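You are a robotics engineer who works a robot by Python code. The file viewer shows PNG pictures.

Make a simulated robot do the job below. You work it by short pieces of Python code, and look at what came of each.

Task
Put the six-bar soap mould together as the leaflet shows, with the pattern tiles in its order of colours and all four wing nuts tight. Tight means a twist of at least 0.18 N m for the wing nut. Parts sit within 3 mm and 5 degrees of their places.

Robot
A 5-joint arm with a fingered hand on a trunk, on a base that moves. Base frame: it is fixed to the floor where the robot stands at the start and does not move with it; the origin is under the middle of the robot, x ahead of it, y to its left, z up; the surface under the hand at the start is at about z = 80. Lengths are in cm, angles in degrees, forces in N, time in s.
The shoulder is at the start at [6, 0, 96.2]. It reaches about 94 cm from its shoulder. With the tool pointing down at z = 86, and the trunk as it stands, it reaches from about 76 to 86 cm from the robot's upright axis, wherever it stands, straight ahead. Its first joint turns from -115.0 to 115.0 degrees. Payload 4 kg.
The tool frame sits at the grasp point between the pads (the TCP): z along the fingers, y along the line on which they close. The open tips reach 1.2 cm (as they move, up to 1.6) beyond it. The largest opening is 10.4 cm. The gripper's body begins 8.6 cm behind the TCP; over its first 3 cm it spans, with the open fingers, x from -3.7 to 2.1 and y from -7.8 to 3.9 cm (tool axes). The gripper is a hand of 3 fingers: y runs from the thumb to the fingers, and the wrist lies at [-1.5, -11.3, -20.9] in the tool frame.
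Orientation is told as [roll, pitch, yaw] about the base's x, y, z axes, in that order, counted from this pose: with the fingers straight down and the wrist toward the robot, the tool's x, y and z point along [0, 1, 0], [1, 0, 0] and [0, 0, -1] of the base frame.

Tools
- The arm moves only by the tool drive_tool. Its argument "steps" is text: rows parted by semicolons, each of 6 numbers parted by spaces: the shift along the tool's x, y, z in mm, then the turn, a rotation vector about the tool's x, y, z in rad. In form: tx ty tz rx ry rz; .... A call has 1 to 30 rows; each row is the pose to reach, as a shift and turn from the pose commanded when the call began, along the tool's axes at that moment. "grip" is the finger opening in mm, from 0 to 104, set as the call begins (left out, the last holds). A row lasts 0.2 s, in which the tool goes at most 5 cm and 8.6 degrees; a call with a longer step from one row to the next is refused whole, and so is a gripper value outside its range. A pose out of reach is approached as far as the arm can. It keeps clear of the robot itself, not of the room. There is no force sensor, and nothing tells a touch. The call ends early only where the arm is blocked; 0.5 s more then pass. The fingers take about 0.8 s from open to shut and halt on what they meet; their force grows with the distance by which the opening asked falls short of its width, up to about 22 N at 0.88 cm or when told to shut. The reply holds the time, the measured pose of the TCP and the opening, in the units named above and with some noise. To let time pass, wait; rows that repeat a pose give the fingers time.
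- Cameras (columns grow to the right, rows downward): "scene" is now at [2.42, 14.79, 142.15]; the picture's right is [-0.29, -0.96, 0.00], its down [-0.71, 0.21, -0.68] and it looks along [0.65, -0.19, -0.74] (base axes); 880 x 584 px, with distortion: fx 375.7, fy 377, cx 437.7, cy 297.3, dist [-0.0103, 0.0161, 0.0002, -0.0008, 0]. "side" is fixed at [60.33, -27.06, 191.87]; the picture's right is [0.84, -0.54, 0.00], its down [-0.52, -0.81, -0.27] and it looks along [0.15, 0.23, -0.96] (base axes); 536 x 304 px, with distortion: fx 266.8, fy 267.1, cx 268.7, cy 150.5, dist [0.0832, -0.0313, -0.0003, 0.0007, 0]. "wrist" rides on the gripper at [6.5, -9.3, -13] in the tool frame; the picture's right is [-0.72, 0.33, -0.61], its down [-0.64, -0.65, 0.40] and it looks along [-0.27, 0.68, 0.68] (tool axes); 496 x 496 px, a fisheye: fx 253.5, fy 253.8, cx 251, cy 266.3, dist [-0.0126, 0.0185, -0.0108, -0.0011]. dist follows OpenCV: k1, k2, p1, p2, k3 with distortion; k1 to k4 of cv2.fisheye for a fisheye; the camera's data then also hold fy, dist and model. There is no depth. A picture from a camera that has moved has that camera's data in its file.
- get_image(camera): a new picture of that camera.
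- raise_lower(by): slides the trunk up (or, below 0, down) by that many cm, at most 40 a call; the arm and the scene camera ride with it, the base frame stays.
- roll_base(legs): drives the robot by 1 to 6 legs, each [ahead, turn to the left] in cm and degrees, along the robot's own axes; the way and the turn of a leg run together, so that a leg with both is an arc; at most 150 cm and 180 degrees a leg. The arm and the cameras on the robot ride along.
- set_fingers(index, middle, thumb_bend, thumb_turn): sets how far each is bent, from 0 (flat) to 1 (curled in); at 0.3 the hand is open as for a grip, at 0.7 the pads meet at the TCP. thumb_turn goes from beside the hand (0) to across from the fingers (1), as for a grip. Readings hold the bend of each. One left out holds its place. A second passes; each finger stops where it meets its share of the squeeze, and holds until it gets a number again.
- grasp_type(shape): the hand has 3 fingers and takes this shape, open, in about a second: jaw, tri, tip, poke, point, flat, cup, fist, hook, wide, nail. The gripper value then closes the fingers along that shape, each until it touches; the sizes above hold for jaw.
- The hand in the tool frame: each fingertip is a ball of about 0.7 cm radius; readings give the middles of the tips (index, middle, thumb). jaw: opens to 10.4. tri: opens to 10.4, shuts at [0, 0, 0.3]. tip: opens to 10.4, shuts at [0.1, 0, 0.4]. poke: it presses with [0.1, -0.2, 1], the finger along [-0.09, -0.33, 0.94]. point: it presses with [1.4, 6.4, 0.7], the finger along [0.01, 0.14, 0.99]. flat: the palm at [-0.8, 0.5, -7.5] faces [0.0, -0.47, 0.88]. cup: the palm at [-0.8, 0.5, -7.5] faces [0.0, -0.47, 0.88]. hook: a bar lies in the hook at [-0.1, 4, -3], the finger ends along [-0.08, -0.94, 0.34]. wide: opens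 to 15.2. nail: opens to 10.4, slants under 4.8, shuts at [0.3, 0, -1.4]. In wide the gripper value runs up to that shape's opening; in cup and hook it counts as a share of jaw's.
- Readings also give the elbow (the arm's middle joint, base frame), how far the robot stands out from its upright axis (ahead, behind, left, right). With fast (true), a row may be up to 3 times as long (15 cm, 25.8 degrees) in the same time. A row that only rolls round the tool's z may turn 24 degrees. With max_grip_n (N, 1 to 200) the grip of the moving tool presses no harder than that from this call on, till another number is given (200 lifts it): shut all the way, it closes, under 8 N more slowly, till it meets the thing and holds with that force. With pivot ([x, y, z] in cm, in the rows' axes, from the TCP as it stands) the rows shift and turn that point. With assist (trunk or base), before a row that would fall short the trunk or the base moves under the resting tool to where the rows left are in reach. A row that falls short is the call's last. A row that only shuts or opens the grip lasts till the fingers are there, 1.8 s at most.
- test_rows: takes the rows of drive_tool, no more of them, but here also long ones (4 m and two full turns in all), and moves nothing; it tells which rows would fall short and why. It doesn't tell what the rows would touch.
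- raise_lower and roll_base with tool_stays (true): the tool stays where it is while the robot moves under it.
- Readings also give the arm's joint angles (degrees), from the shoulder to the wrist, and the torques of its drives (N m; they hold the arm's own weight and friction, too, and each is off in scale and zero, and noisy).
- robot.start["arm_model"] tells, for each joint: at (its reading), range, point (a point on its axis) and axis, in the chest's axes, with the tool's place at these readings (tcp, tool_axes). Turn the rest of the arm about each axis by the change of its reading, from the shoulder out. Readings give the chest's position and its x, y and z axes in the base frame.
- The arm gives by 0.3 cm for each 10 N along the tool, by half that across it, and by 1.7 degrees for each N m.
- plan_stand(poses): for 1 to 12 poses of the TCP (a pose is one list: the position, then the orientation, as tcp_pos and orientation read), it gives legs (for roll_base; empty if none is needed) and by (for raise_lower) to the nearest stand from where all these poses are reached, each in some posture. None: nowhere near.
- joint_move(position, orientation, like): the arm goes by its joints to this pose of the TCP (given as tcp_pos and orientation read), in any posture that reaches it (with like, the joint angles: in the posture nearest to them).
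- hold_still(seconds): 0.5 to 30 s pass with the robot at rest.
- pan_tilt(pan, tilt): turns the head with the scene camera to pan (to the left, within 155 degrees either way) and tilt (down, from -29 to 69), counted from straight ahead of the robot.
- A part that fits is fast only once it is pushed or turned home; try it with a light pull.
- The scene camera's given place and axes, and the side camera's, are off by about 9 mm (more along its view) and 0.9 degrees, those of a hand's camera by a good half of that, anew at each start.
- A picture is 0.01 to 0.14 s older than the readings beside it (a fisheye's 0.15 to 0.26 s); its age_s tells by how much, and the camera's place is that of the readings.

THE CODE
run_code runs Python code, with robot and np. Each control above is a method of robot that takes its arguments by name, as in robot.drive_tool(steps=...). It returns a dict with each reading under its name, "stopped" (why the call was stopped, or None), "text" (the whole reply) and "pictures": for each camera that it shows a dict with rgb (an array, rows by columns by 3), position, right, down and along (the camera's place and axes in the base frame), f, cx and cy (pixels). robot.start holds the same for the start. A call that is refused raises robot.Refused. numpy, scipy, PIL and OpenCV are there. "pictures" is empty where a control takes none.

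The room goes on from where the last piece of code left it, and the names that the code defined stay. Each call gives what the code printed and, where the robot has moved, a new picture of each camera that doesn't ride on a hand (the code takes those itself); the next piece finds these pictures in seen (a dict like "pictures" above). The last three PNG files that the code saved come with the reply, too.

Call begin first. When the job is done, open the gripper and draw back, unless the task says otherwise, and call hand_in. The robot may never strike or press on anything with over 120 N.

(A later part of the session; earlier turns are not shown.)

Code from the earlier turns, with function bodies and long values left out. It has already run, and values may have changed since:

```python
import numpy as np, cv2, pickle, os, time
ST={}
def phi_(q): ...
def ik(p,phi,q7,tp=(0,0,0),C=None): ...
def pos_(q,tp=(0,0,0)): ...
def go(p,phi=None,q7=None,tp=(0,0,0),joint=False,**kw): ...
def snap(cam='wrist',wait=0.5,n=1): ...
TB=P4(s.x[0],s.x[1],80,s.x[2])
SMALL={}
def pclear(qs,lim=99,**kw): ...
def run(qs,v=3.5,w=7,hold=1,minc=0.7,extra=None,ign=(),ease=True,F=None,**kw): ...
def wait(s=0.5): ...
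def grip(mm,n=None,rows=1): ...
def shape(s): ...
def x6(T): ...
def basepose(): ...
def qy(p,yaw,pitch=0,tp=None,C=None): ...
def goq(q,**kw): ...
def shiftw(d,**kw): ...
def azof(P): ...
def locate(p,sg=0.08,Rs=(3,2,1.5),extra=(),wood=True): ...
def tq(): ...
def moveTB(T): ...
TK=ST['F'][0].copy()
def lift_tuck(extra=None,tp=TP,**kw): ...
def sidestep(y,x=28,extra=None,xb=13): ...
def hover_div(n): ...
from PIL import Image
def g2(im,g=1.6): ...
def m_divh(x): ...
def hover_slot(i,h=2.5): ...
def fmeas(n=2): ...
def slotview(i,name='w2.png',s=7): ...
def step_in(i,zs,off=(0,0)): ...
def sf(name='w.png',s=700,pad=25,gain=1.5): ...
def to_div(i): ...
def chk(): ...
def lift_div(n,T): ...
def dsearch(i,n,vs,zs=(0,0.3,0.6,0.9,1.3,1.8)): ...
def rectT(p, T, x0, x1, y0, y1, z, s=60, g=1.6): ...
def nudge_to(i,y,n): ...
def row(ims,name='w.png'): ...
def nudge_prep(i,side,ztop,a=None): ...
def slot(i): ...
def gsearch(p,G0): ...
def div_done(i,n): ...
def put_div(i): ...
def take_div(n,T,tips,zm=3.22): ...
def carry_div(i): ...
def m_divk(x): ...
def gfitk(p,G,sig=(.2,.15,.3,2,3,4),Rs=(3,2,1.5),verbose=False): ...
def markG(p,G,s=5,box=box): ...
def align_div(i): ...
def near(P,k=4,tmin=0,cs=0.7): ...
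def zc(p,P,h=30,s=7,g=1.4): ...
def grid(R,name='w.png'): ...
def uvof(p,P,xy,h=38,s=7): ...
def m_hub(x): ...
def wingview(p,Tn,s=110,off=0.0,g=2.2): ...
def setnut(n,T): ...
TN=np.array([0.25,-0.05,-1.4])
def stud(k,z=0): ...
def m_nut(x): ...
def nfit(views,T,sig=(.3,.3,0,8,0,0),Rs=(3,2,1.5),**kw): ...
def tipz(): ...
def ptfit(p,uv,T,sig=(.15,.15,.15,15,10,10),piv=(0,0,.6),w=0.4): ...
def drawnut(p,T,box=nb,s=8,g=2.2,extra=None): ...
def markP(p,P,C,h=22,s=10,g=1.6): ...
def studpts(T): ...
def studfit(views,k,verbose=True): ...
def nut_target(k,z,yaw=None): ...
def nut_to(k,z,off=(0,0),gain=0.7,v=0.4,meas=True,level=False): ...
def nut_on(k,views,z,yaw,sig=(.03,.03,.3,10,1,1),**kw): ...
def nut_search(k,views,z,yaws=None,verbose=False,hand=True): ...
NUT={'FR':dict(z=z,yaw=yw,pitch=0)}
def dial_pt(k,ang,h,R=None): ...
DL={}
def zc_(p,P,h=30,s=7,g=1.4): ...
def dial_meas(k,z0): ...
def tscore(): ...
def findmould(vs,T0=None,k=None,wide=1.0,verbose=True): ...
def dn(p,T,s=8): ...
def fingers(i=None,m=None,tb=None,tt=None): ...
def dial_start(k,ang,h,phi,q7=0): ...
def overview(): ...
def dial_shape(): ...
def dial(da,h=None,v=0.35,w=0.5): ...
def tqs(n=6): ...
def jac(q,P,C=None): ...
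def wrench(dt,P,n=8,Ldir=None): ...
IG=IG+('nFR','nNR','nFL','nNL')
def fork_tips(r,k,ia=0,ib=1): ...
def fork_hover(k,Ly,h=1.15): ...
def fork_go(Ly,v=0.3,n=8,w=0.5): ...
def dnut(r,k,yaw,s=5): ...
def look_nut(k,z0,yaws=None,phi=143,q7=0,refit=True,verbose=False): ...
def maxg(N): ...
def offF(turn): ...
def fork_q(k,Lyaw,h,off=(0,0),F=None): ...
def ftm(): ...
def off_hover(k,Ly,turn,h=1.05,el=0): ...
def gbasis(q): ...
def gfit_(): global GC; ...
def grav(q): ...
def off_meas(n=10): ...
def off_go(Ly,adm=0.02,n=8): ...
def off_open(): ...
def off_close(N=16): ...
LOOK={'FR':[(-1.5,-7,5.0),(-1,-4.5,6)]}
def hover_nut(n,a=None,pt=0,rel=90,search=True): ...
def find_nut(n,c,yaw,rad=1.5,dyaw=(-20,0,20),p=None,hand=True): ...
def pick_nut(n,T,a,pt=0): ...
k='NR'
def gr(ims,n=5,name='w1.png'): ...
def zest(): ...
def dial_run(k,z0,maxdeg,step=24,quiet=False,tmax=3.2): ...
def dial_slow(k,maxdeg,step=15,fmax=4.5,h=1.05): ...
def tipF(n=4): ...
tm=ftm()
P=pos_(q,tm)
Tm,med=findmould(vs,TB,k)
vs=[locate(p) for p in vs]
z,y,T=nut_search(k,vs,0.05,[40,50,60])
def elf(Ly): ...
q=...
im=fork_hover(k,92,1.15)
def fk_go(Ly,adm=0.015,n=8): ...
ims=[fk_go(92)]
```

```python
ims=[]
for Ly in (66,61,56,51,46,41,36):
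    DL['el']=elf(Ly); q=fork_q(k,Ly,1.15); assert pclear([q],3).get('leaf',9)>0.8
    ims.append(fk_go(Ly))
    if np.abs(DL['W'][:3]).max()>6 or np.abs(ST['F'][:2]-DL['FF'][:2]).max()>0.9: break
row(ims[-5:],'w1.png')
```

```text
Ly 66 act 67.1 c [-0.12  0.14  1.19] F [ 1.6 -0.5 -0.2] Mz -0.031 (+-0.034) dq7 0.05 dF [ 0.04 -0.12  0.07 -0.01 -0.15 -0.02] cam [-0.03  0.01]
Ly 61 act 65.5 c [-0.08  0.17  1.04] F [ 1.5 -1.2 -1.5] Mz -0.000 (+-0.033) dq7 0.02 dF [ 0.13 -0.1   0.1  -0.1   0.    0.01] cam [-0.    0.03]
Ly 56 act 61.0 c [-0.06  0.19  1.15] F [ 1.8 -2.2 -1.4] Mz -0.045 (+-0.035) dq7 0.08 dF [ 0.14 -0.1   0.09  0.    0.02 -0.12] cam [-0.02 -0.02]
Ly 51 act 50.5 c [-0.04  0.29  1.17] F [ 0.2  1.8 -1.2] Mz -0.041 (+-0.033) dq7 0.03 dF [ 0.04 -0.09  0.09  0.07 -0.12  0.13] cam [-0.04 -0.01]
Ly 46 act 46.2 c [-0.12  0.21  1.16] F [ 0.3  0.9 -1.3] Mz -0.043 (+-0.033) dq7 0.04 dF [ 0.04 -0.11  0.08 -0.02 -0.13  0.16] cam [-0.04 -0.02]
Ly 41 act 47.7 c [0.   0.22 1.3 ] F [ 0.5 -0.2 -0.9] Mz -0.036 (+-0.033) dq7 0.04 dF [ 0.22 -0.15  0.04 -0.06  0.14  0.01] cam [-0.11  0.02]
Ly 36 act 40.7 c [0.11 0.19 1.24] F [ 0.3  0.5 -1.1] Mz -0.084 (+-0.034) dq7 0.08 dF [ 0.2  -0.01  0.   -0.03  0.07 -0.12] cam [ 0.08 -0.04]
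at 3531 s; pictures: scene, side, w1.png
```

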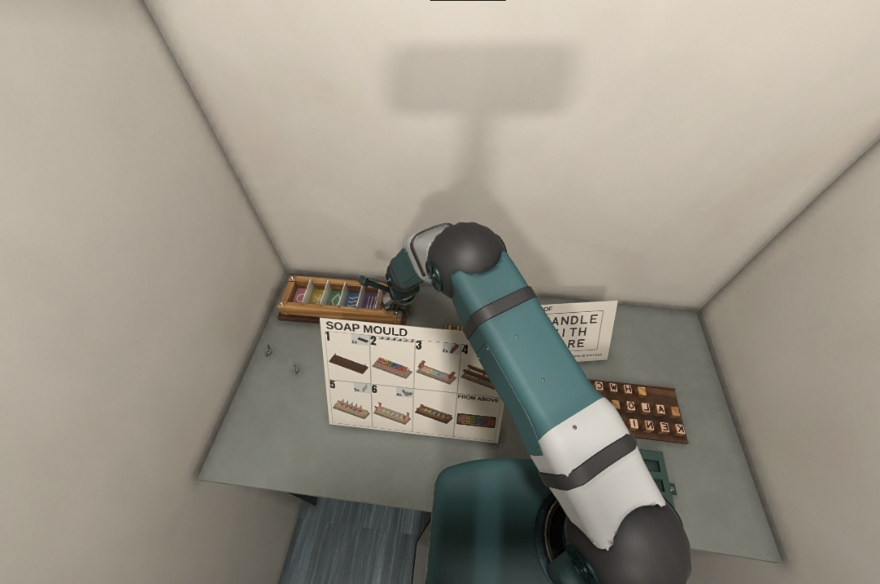

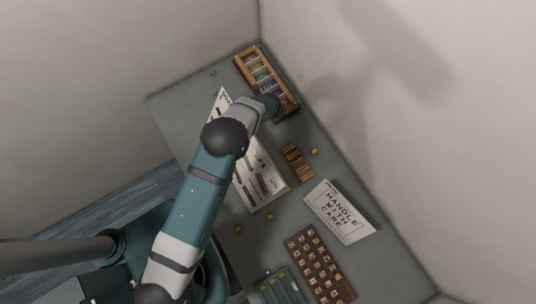

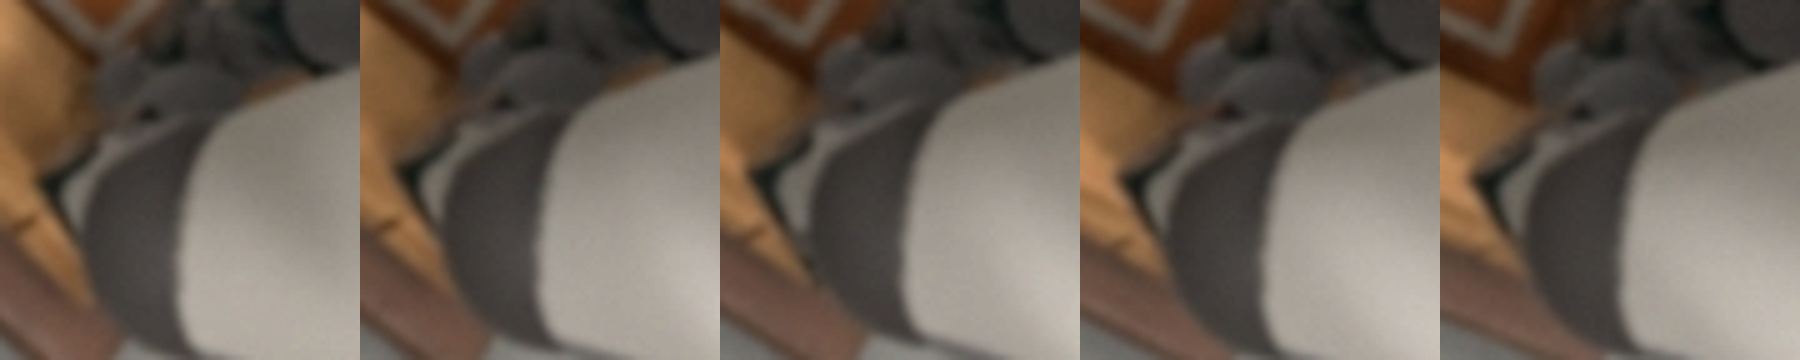

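```python
ims=[]
for Ly in (31,26):
    DL['el']=elf(Ly); q=fork_q(k,Ly,1.15); c=pclear([q],3); print(q.round(0),c); assert c.get('leaf',9)>0.8
    ims.append(fk_go(Ly))
    if np.abs(DL['W'][:3]).max()>6 or np.abs(ST['F'][:2]-DL['FF'][:2]).max()>0.9: break
fk_go(DL['Ly']+16,n=4)
shiftw([0,0,3.8],v=0.8,ign=IG)
go(stud(k)[:3,3]+[0,-2,9],158,0,TK,v=1.5)
grip(104,200,rows=2); shape('tip'); grip(40,rows=3); fingers(0.58,None,0.6,0.9); wait(1); print(ST['F'].ravel())
LOOK['NR']=[(2,-5,5.5),(1,-3,6.5)]
z,y=look_nut(k,0.05,phi=146)
```

```text
[-34.  66.  80.  19.  56.] {'studs': 0.41, 'endA': 0.49, 'longB': 0.56, 'nNR': -0.54}
Ly 31 act 35.5 c [0.04 0.09 1.23] F [ 0.7  0.2 -0.9] Mz -0.015 (+-0.032) dq7 0.02 dF [ 0.03  0.03  0.12  0.03  0.23 -0.09] cam [-0.1  -0.01]
[-34.  66.  80.  19.  62.] {'studs': 0.32, 'endA': 0.33, 'longB': 0.45, 'nNR': -0.6}
Ly 26 act 33.2 c [-0.02  0.19  1.37] F [ 0.3 -0.6 -1.6] Mz -0.059 (+-0.034) dq7 0.07 dF [ 0.25 -0.03  0.12  0.11  0.19 -0.19] cam [ 0.14 -0.01]
Ly 42 act 43.4 c [-0.15  0.16  1.12] F [ 0.2  0.1 -0.2] Mz -0.017 (+-0.040) dq7 0.02 dF [-0.04 -0.04  0.1   0.01  0.02 -0.04] cam [-0.   -0.05]
[ 0.6   2.41  0.46 -0.87 -0.42 -4.67  1.37 -2.28  0.31]
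mould moved [0.07 0.02 0.04] now [91.7  27.    0.15] score 299 med 0.14
nut z -0.097 yaw 1.2 (to mould 1.0)
at 3567 s; pictures: scene, side, w2.png
```

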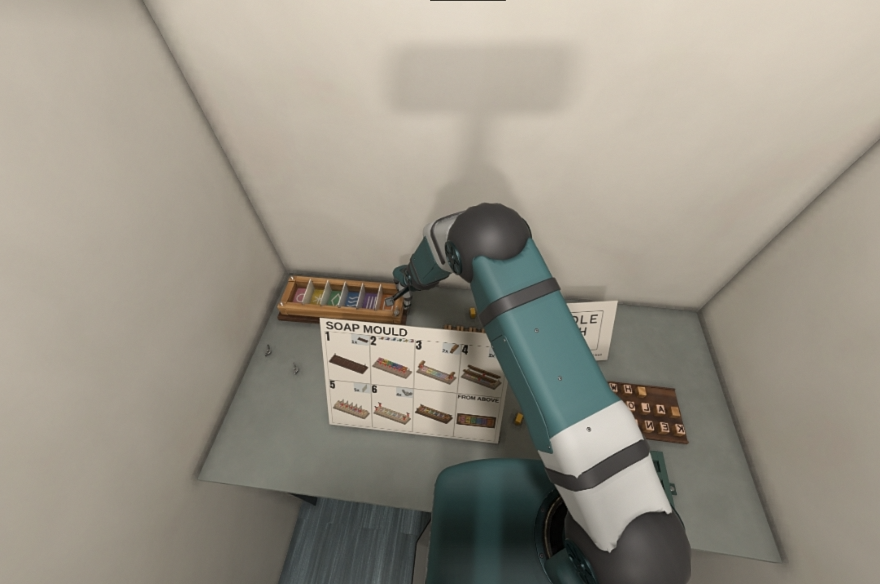

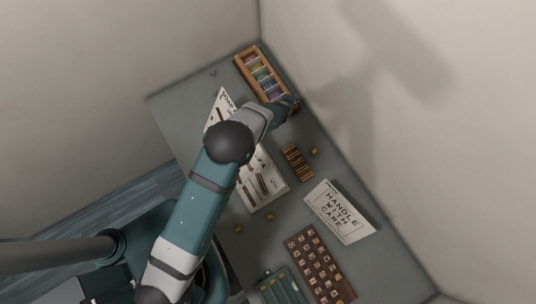

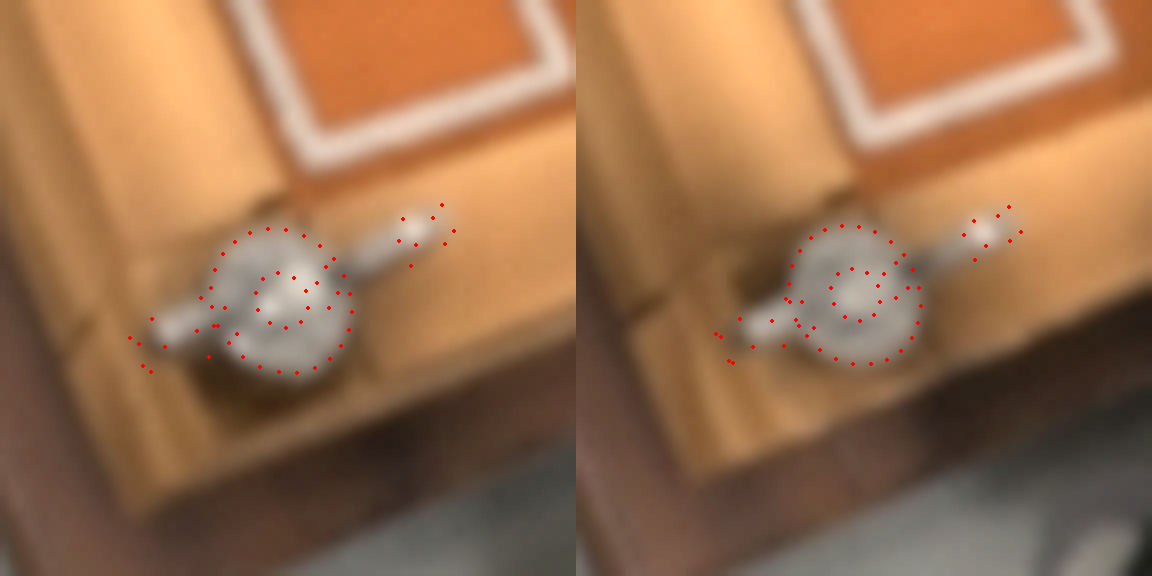

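```python
for turn in (0.9,0.87):
  for el in (0,3,6):
    DL.update(ij=(0,2),FF=offF(turn),el=el); o=[]
    for Ly in (28,18,8,-2,-10):
        try: q=fork_q(k,Ly,1.1); o.append((Ly,round(phi_(q)),round(q[4]),pclear([q],5).get('leaf')))
        except Exception as e: o.append((Ly,'no'))
    print(turn,el,o)
```

```text
0.9 0 [(28, 142, -12, 0.23), (18, 141, 0, 0.81), (8, 138, 12, 1.03), (-2, 133, 25, -0.9), (-10, 126, 37, -3.43)]
0.9 3 [(28, 145, -12, 0.91), (18, 144, 0, 1.52), (8, 141, 12, 1.95), (-2, 136, 25, 0.19), (-10, 130, 37, -2.42)]
0.9 6 [(28, 148, -12, 1.58), (18, 147, 0, 2.23), (8, 144, 12, 2.73), (-2, 140, 25, 1.38), (-10, 134, 37, -1.06)]
0.87 0 [(28, 143, -21, 0.08), (18, 142, -9, 0.5), (8, 139, 3, 0.77), (-2, 134, 16, -0.19), (-10, 128, 27, -2.68)]
0.87 3 [(28, 146, -21, 0.74), (18, 145, -9, 1.2), (8, 142, 3, 1.52), (-2, 138, 16, 0.97), (-10, 132, 27, -1.39)]
0.87 6 [(28, 149, -21, 1.41), (18, 148, -9, 1.9), (8, 146, 3, 2.28), (-2, 141, 15, 2.21), (-10, 136, 27, -0.04)]
at 3567 s; pictures: none, as the robot has not moved
```

```python
fingers(0.58,None,0.6,0.87); wait(1.0); print(ST['F'].ravel())
ims=[off_hover(k,27,0.87,h=1.1,el=6)]
ims.append(off_close(16)); row(ims,'w1.png'); print(ST['F'].ravel())
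```

```text
[ 0.6   2.41  0.46 -0.87 -0.42 -4.67  1.7  -2.38  0.2 ]
q [-33.461  69.98   77.515   1.488 -19.733] phi 149.0 {'leaf': 1.46, 'studs': 1.16, 'endA': 0.22, 'longB': 0.6, 'nNR': 0.32} open tips [ 1.99  1.47  0.74 -1.96 -1.38  1.42]
centre [0.15 0.11 2.81] cam [ 0.05 -0.07  0.03] med 0.23
baseline [  0.05 -24.48  -6.02  -0.42   0.17]
Ly 27 R [2.36 2.52] ang [  39. -146.] z [0.85 1.53]  cam [-0.02 -0.07] med 0.24
Ly 27 R [1.14 1.24] ang [  34. -149.] z [1.21 1.3 ] F [0.1 4.  0.1] Mz -0.169 dq7 0.310 (sd 0.03) cam [0.11 0.02] med 0.28
[ 0.63  1.23  0.21 -0.87 -0.42 -4.67  1.37 -1.03  0.29]
at 3584 s; pictures: scene, side, w1.png
```

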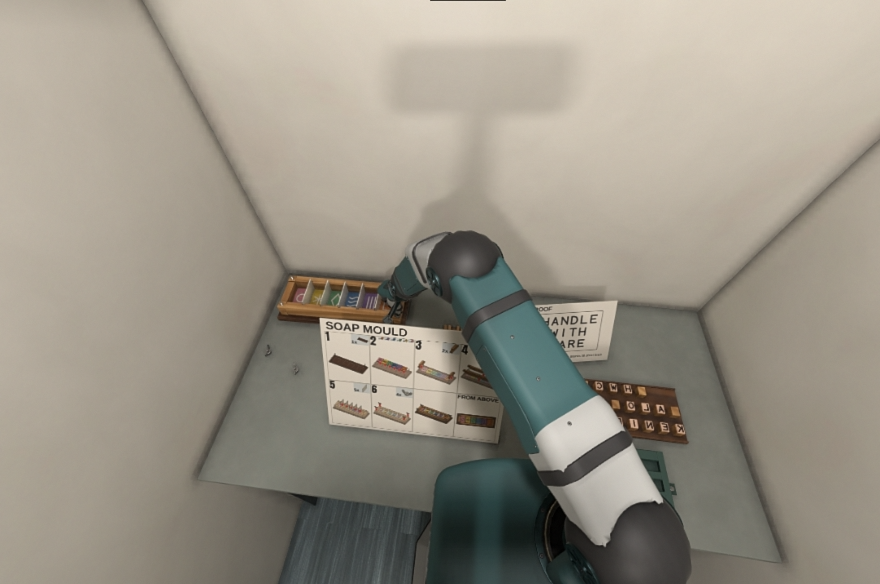

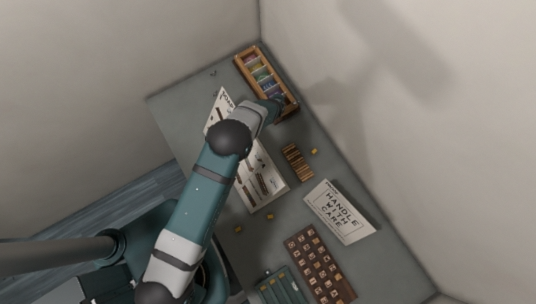

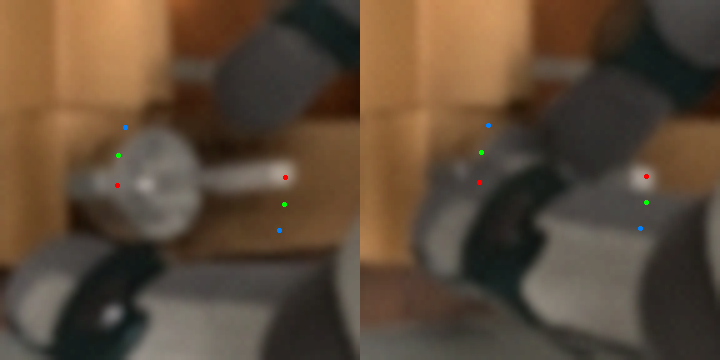

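```python
def off_tight(Lmin,target=0.3,step=3):
    ims=[]
    while DL['Ly']-step>=Lmin:
        q=fork_q(DL['k'],DL['Ly']-step,DL['h']+DL['dh'],DL['off']); c=pclear([q],3)
        if min(c.get(n,9) for n in ('leaf','left','back'))<0.7: print('clearance',c); break
        ims.append(off_go(DL['Ly']-step))
        if DL['W'][5]<-target or np.abs(DL['W'][:3]).max()>8 or DL['med']>0.5: break
    return ims
ims=off_tight(-4); gr(ims)
```

```text
Ly 24 R [1.17 1.32] ang [  30. -154.] z [1.21 1.24] F [ 2.3  3.2 -1.1] Mz -0.207 dq7 0.272 (sd 0.05) cam [0.09 0.05] med 0.26
Ly 21 R [1.2  1.22] ang [  35. -159.] z [1.19 1.27] F [ 2.3  0.6 -0. ] Mz -0.212 dq7 0.181 (sd 0.04) cam [0.05 0.07] med 0.29
Ly 18 R [1.14 1.28] ang [  24. -173.] z [1.18 1.33] F [-1.1  2.9  0.6] Mz -0.205 dq7 0.311 (sd 0.06) cam [0.11 0.  ] med 0.29
Ly 15 R [1.19 1.45] ang [  19. -173.] z [1.17 1.31] F [ 1.   2.5 -0.2] Mz -0.236 dq7 0.298 (sd 0.04) cam [ 0.13 -0.06] med 0.27
Ly 12 R [1.15 1.48] ang [  15. -175.] z [1.19 1.35] F [0.6 2.2 0.4] Mz -0.253 dq7 0.309 (sd 0.04) cam [ 0.17 -0.03] med 0.26
Ly 9 R [1.24 1.48] ang [  10. -177.] z [1.1  1.34] F [1.3 1.6 0.1] Mz -0.242 dq7 0.272 (sd 0.05) cam [ 0.13 -0.03] med 0.25
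Ly 6 R [1.32 1.41] ang [   3. -178.] z [1.01 1.29] F [ 2.7 -2.5 -0.2] Mz -0.355 dq7 0.197 (sd 0.04) cam [0.08 0.02] med 0.29
at 3615 s; pictures: scene, side, w1.png
```

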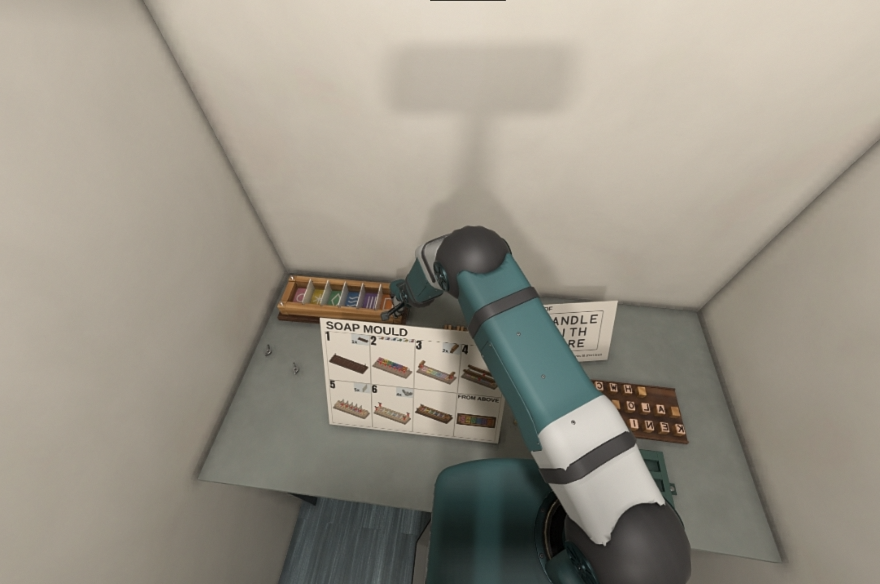

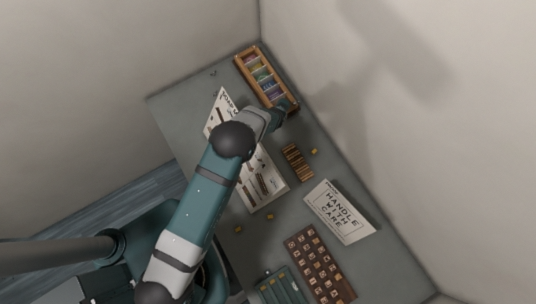

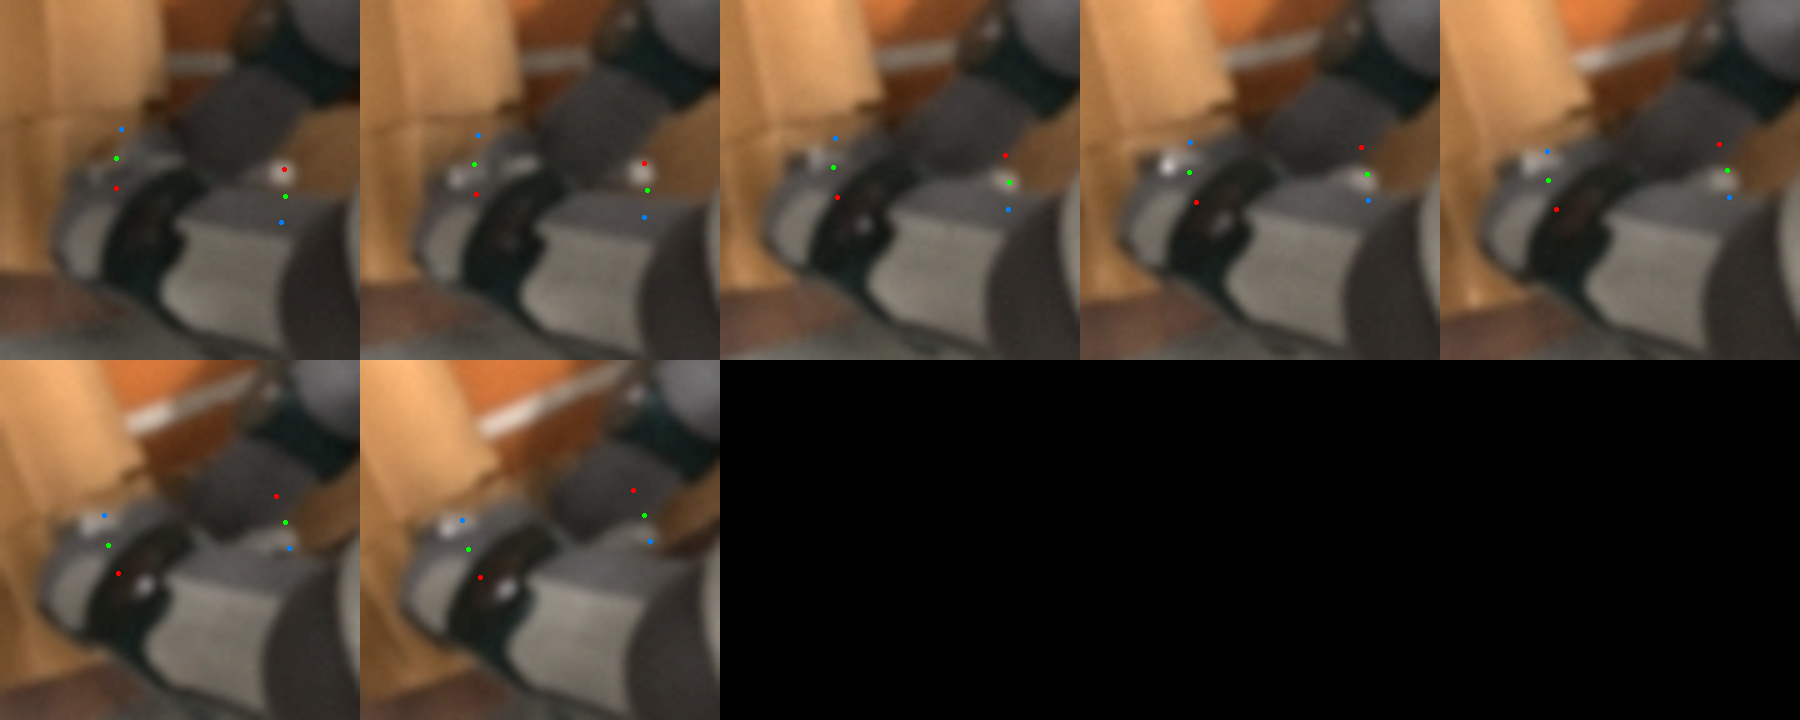

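```python
ims=[off_meas(14)]
if DL['W'][5]>-0.33: ims.append(off_go(DL['Ly']-3)); ims.append(off_meas(12))
off_open(); ims.append(off_meas(8))
shiftw([0,0,3.8],v=0.8,ign=IG); row(ims,'w1.png')
z,y=look_nut(k,0.05,phi=146)
```

```text
Ly 6 R [1.32 1.41] ang [   3. -178.] z [1.01 1.29] F [ 2.6 -2.2 -0.3] Mz -0.308 dq7 0.166 (sd 0.04) cam [0.08 0.02] med 0.28
Ly 3 R [1.3  1.35] ang [  0. 179.] z [1.01 1.25] F [ 3.3 -4.7 -0. ] Mz -0.282 dq7 0.066 (sd 0.04) cam [ 0.08 -0.04] med 0.26
Ly 3 R [1.3  1.36] ang [ -0. 179.] z [1.01 1.25] F [ 3.3 -4.3 -0.3] Mz -0.272 dq7 0.066 (sd 0.04) cam [ 0.08 -0.04] med 0.27
Ly 3 R [2.34 2.46] ang [   4. -162.] z [1.03 1.31] F [ 0.  -0.   0.1] Mz 0.016 dq7 -0.012 (sd 0.02) cam [ 0.08 -0.03] med 0.25
mould moved [-0.11  0.02 -0.08] now [91.59 27.01  0.07] score 300 med 0.14
nut z -0.105 yaw 150.4 (to mould 150.3)
at 3637 s; pictures: scene, side, w1.png, w2.png
```

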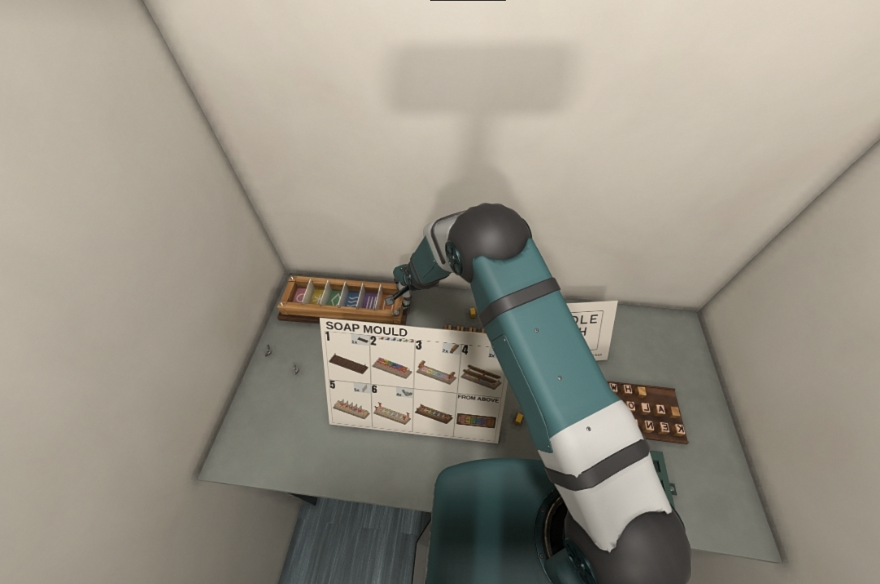

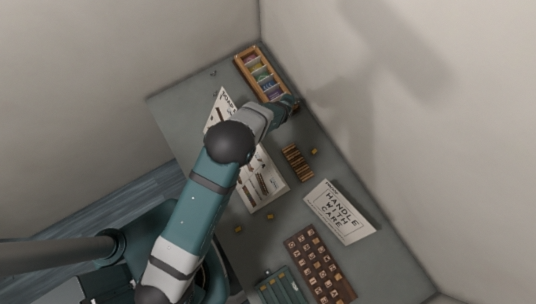

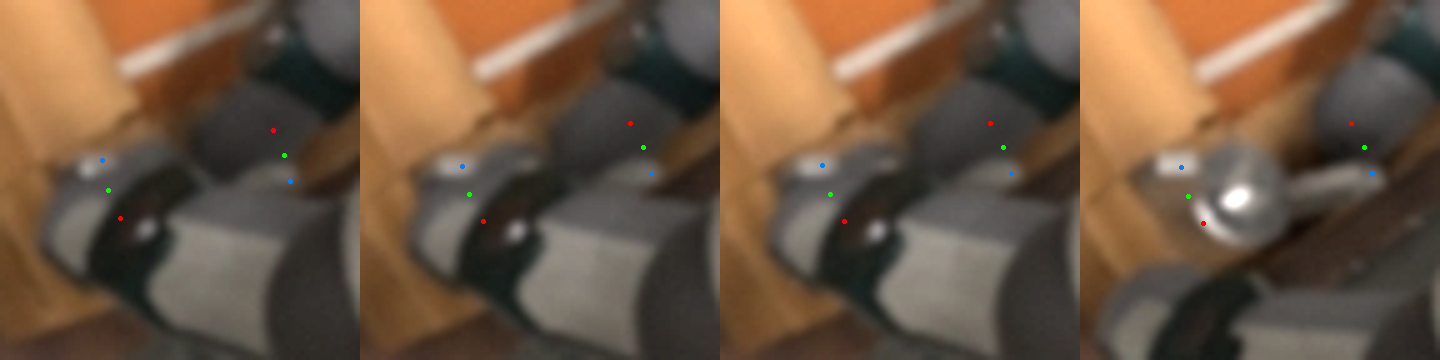

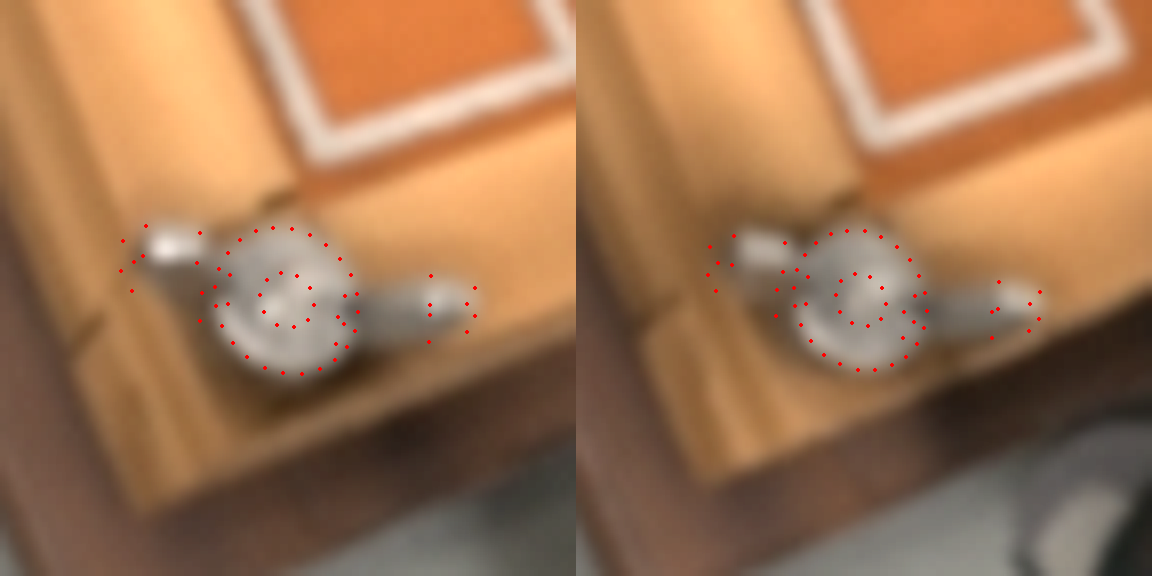

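```python
NUT['NR']['done']=True
go(stud(k)[:3,3]+[0,-2,10],150,0,TK,v=1.5)
grip(104,200,rows=2); shape('point'); 
lift_tuck(); sidestep(9); print(basepose(),ST['F'].ravel())
for n in ('nut1','nut2'): print(n,x6(SMALL[n][0]).round(1),azof(SMALL[n][0][:3,3]))
```

```text
base [  2.2   8.3 -52.6]
base [28.   9.9  0. ]
[27.96   9.94   0.034] [ 1.41  6.18 -0.05 -1.02 -0.7  -5.78  1.81  3.08 -2.66]
nut1 [74.1 45.2 80.   8.   0.   0. ] 41.29399548267511
nut2 [69.5 35.9 80.  23.   0.   0. ] 36.142271942835606
at 3666 s; pictures: scene, side
```

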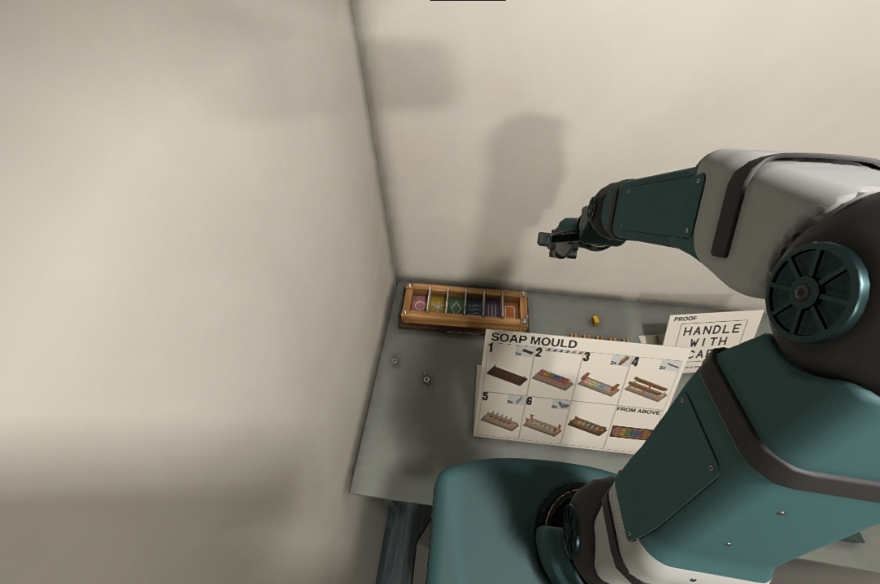

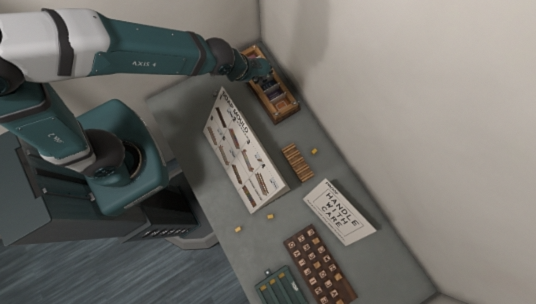

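```python
tp=ST['F'][0].copy()
for n in ('nut1','nut2'):
    for phi in (148,152,156):
        P=SMALL[n][0][:3,3]+[0,0,1.0]; qs=[ik(P+[1.6*np.cos(a),1.6*np.sin(a),0],phi,0,tp) for a in np.radians(np.arange(0,360,45))]
        print(n,phi,None if any(q is None for q in qs) else (qs[0].round(0),pclear(qs,3)))
P2=SMALL['nut2'][0][:3,3]
goq(ik(P2+[2,0,32],155,0,tp)); go(P2+[4,3,14],152,0,tp,v=2.5); go(P2+[5,3,7],152,0,tp,v=2)
p=snap(n=3); g2(Image.fromarray(p['rgb'].astype(np.uint8)).resize((992,992)),1.5).save('w1.png')
```

```text
nut1 148 (array([-37.,  68., 108., -28.,   0.]), {'left': 2.61, 'table': 0.3, 'nut1': -0.68, 'nut2': 2.02})
nut1 152 (array([-37.,  67., 107., -21.,   0.]), {'left': 2.51, 'table': 0.3, 'nut1': -0.68, 'nut2': 2.35})
nut1 156 (array([-37.,  66., 104., -14.,   0.]), {'left': 2.35, 'table': 0.3, 'nut1': -0.68, 'nut2': 2.69})
nut2 148 (array([-31.,  67., 124., -43.,   0.]), {'table': 0.3, 'leaf': 0.7, 'nut2': -0.45})
nut2 152 (array([-31.,  65., 123., -36.,   0.]), {'table': 0.3, 'leaf': 0.92, 'nut2': -0.44})
nut2 156 (array([-31.,  64., 121., -29.,   0.]), {'table': 0.3, 'leaf': 1.22, 'nut2': -0.43})
at 3673 s; pictures: scene, side, w1.png
```

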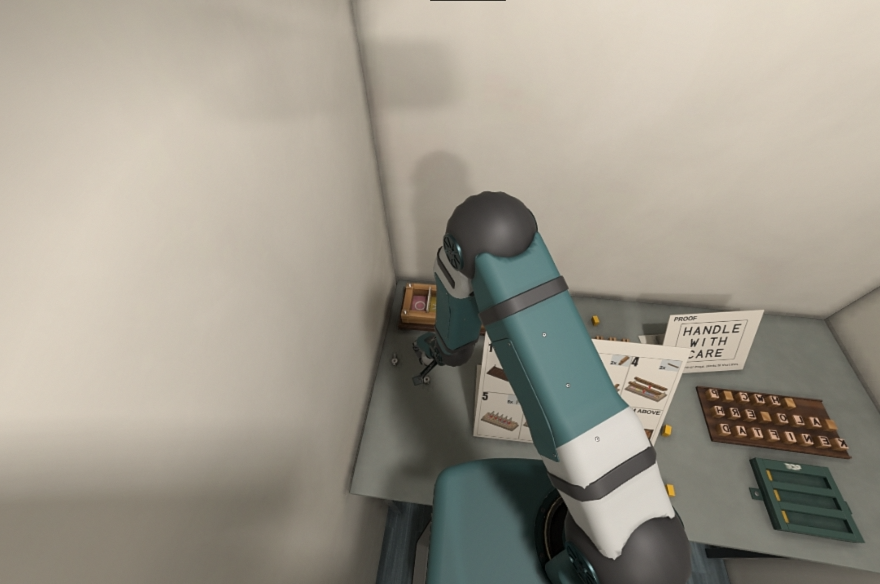

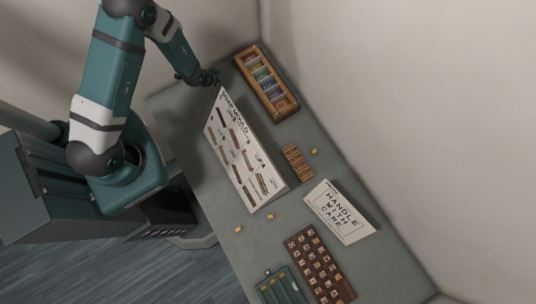

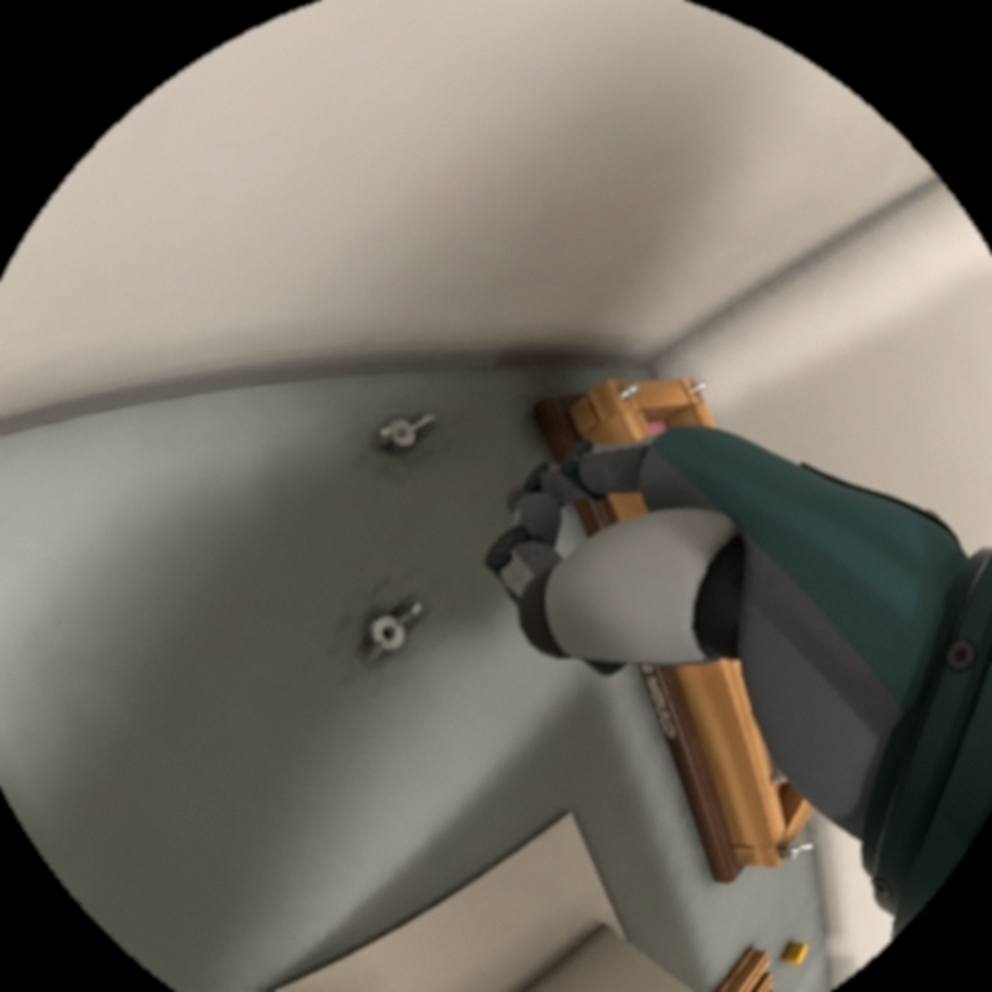

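```python
ims=[]
for n in ('nut1','nut2'):
    x=x6(SMALL[n][0]); T=find_nut(n,x[:2],x[3],rad=0.6,dyaw=(-12,0,12),p=p); print(n,x6(T).round(2)); ims.append(dn(p,T))
row(ims,'w1.png')
Fs=ST['F'].copy()
try:
    ST['F']=np.array([[0.38,2.0,-1.3],[-0.86,-0.26,-5.33],[0.35,-2.1,-1.4]])
    for P in ([69.5,35.9],[72,38],[74,39],[75,41],[74.1,45.2],[74,43]):
        P=np.r_[P,80.8]; a=azof(P); q=qy(P,a,0.5,TN); print(P,round(a),q.round(0),{k_:v for k_,v in pclear([q],4).items() if k_ not in('table','nut1','nut2')})
finally: ST['F']=Fs
```

```text
fit [74.263 45.378 80.     7.489  0.     0.   ] sd [0.02 0.01 0.6 ] n [48] med 0.15
score 39.5
nut1 [74.26 45.38 80.    7.49  0.    0.  ]
fit [69.627 35.986 80.    22.999  0.     0.   ] sd [0.01 0.01 0.52] n [47] med 0.10
score 43.4
nut2 [69.63 35.99 80.   23.    0.    0.  ]
[69.5 35.9 80.8] 36 [-34.  72. 115. -43.  -3.] {'leaf': 2.83}
[72.  38.  80.8] 36 [-34.  72. 109. -38.  -2.] {'leaf': 3.69}
[74.  39.  80.8] 36 [-34.  73. 106. -35.  -2.] {}
[75.  41.  80.8] 37 [-35.  73. 102. -32.  -2.] {}
[74.1 45.2 80.8] 41 [-39.  74.  98. -28.  -2.] {'left': 0.34}
[74.  43.  80.8] 40 [-38.  73. 101. -31.  -2.] {'left': 2.64}
at 3673 s; pictures: w.png, w1.png
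```

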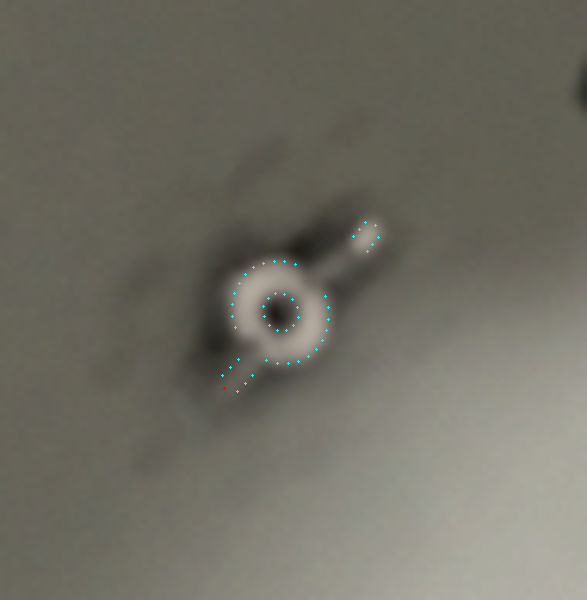

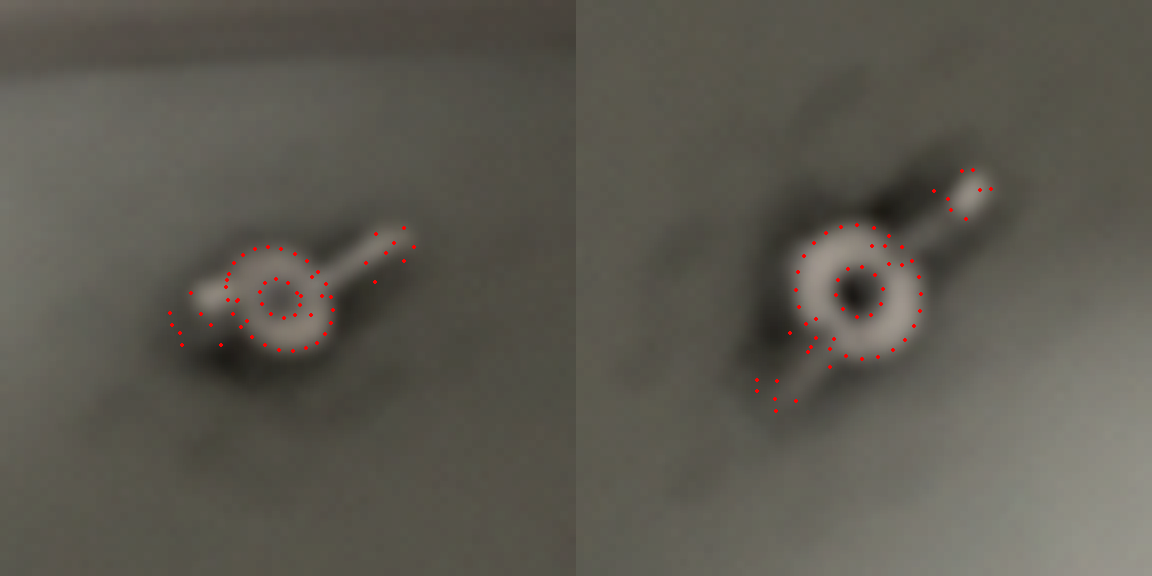

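```python
def fpath(pts,phi=152,v=0.5,n=None):
    tp=ST['F'][0].copy(); ig=('table','nut1','nut2')
    go(np.r_[pts[0][:2],84.5],phi,0,tp,v=1.5); go(np.r_[pts[0][:2],82.6],phi,0,tp,v=0.8,ign=ig); go(pts[0],phi,0,tp,v=0.5,ign=ig); wait(0.5)
    print('tip',pos_(ST['q'],tp).round(2),'cmd',np.round(pts[0],2))
    qs=[ST['qc']]+[ik(np.array(P),phi,0,tp) for P in pts[1:]]; run(qs,v=v,ign=ig,ease=False); wait(0.5)
    go(np.r_[pts[-1][:2],84.5],phi,0,tp,v=0.8,ign=ig)
def see_nut(n,c,yaw,off=(2.5,0,5.5),rad=0.9,dyaw=(-30,-15,0,15,30)):
    tp=ST['F'][0].copy(); go(np.r_[c[:2],80]+off,152,0,tp,v=1.5); p=snap(n=3); T=find_nut(n,c,yaw,rad=rad,dyaw=dyaw,p=p); print(n,x6(T).round(2)); return T
c=SMALL['nut1'][0][:3,3]
pts=[[c[0]+0.02,c[1]+1.85-d,80.97] for d in np.linspace(0,2.9,8)]
pts.append([pts[-1][0],pts[-1][1]+0.3,80.97])
fpath(pts)
T=see_nut('nut1',c+[0,-2.5,0],0,off=(4,-1,5.5))
```

```text
tip [74.35 47.18 81.01] cmd [74.28 47.23 80.97]
fit [74.06  43.213 80.     7.171  0.     0.   ] sd [0.01 0.01 0.45] n [48] med 0.10
score 45.7
nut1 [74.06 43.21 80.    7.17  0.    0.  ]
at 3684 s; pictures: scene, side, w.png
```

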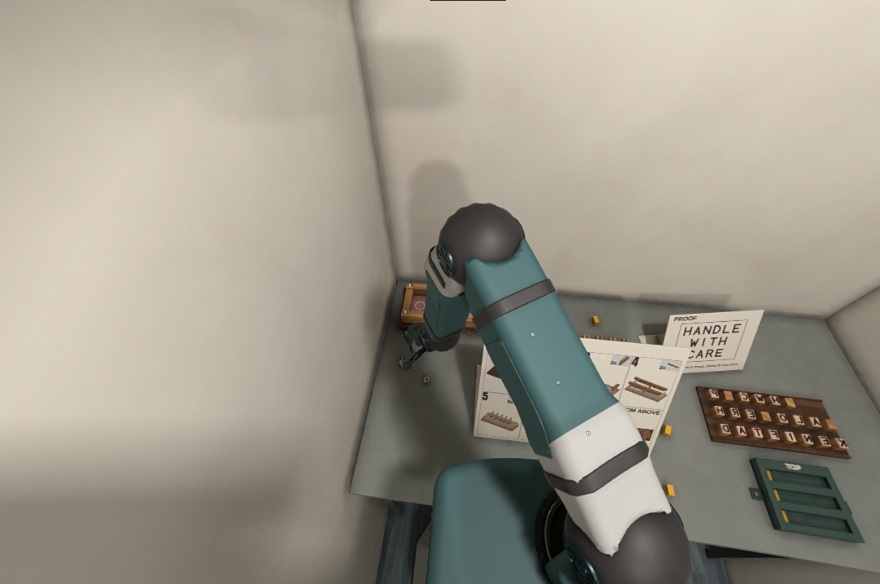

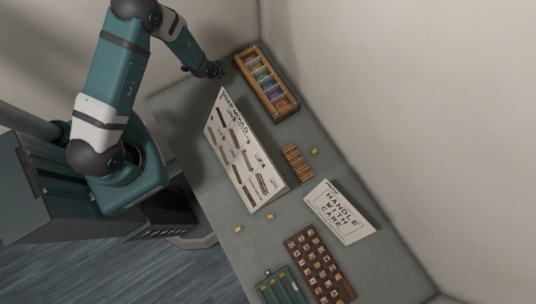

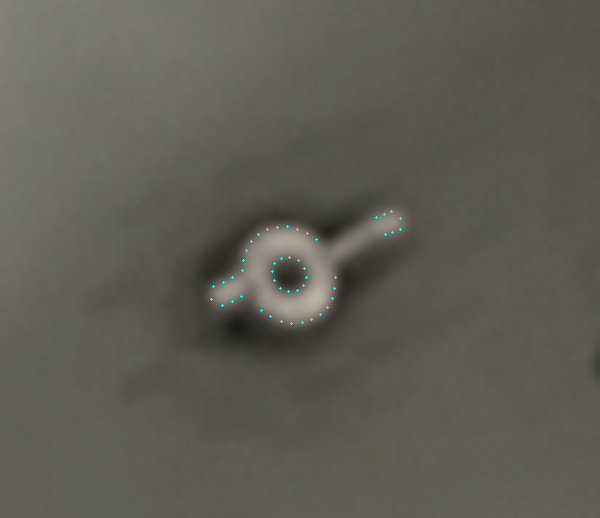

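```python
def spin_nut(n,da,R=1.55,phi=152):
    x=x6(SMALL[n][0]); s=np.sign(da); a0=x[3]-s*50; a1=x[3]+da-s*27
    A=np.radians(np.r_[np.linspace(a0,a1,int(abs(a1-a0)/10)+2),a1-s*8])
    fpath([[x[0]+R*np.cos(a),x[1]+R*np.sin(a),81.1] for a in A],phi=phi)
    return see_nut(n,x[:3],x[3]+da,off=(4,0 if n=='nut2' else -1,5.5))
T=spin_nut('nut1',-60); a=Image.open('w.png').copy()
T=spin_nut('nut2',-80,phi=155); row([a,Image.open('w.png').copy()],'w.png')
```

```text
tip [74.97 44.54 81.07] cmd [74.9  44.52 81.1 ]
fit [ 74.133  42.465  80.    -30.886   0.      0.   ] sd [0.01 0.01 0.47] n [48] med 0.11
score 45.4
nut1 [ 74.13  42.46  80.   -30.89   0.     0.  ]
tip [70.17 37.44 81.09] cmd [70.08 37.47 81.1 ]
fit [ 70.335  35.294  80.    -42.246   0.      0.   ] sd [0.02 0.02 0.99] n [38] med 0.42
score 17.7
nut2 [ 70.34  35.29  80.   -42.25   0.     0.  ]
at 3705 s; pictures: scene, side, w.png
```

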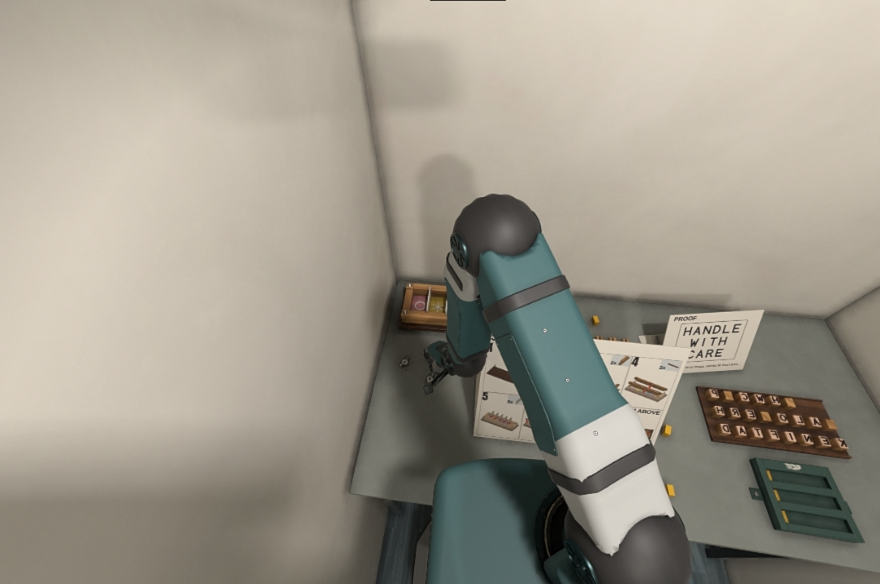

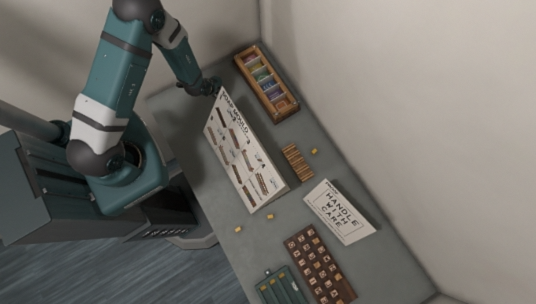

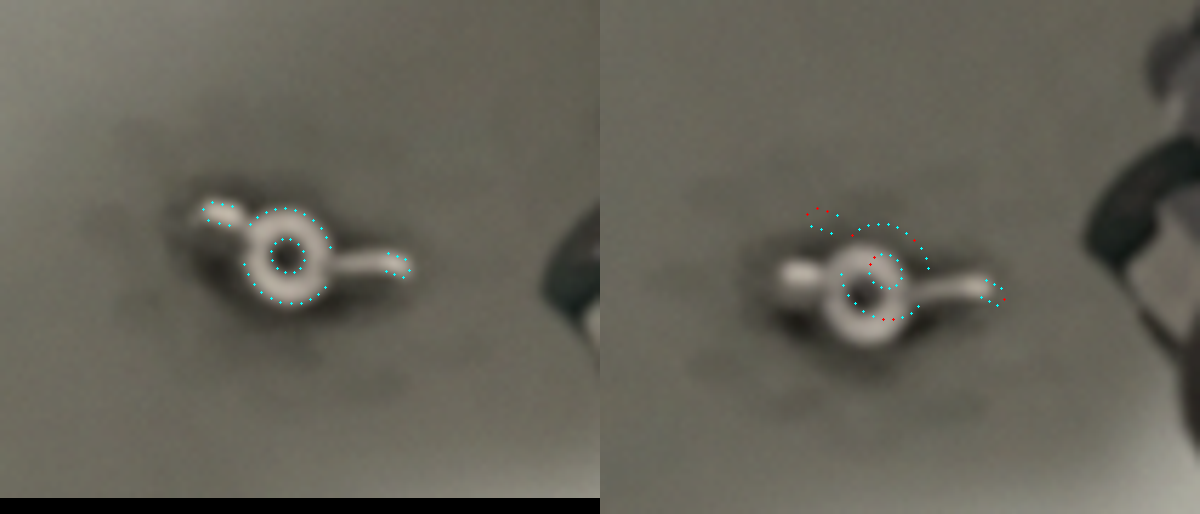

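```python
T=find_nut('nut2',(70.0,35.0),-22,rad=0.6,dyaw=(-12,0,12)); x=x6(T); print(x.round(2))
P=np.r_[x[:2]+[-0.4,-0.6],80.8]; Fs=ST['F'].copy()
try:
    ST['F']=np.array([[0.38,2.0,-1.3],[-0.86,-0.26,-5.33],[0.35,-2.1,-1.4]]); print(pclear([qy(P,azof(P),0.5,TN)],4))
finally: ST['F']=Fs
```

```text
fit [ 69.868  35.096  80.    -24.393   0.      0.   ] sd [0.01 0.01 0.43] n [48] med 0.10
score 45.1
[ 69.87  35.1   80.   -24.39   0.     0.  ]
{'table': -0.02, 'leaf': 1.85, 'nut1': 3.31, 'nut2': -0.88}
at 3705 s; pictures: scene, side, w.png
```

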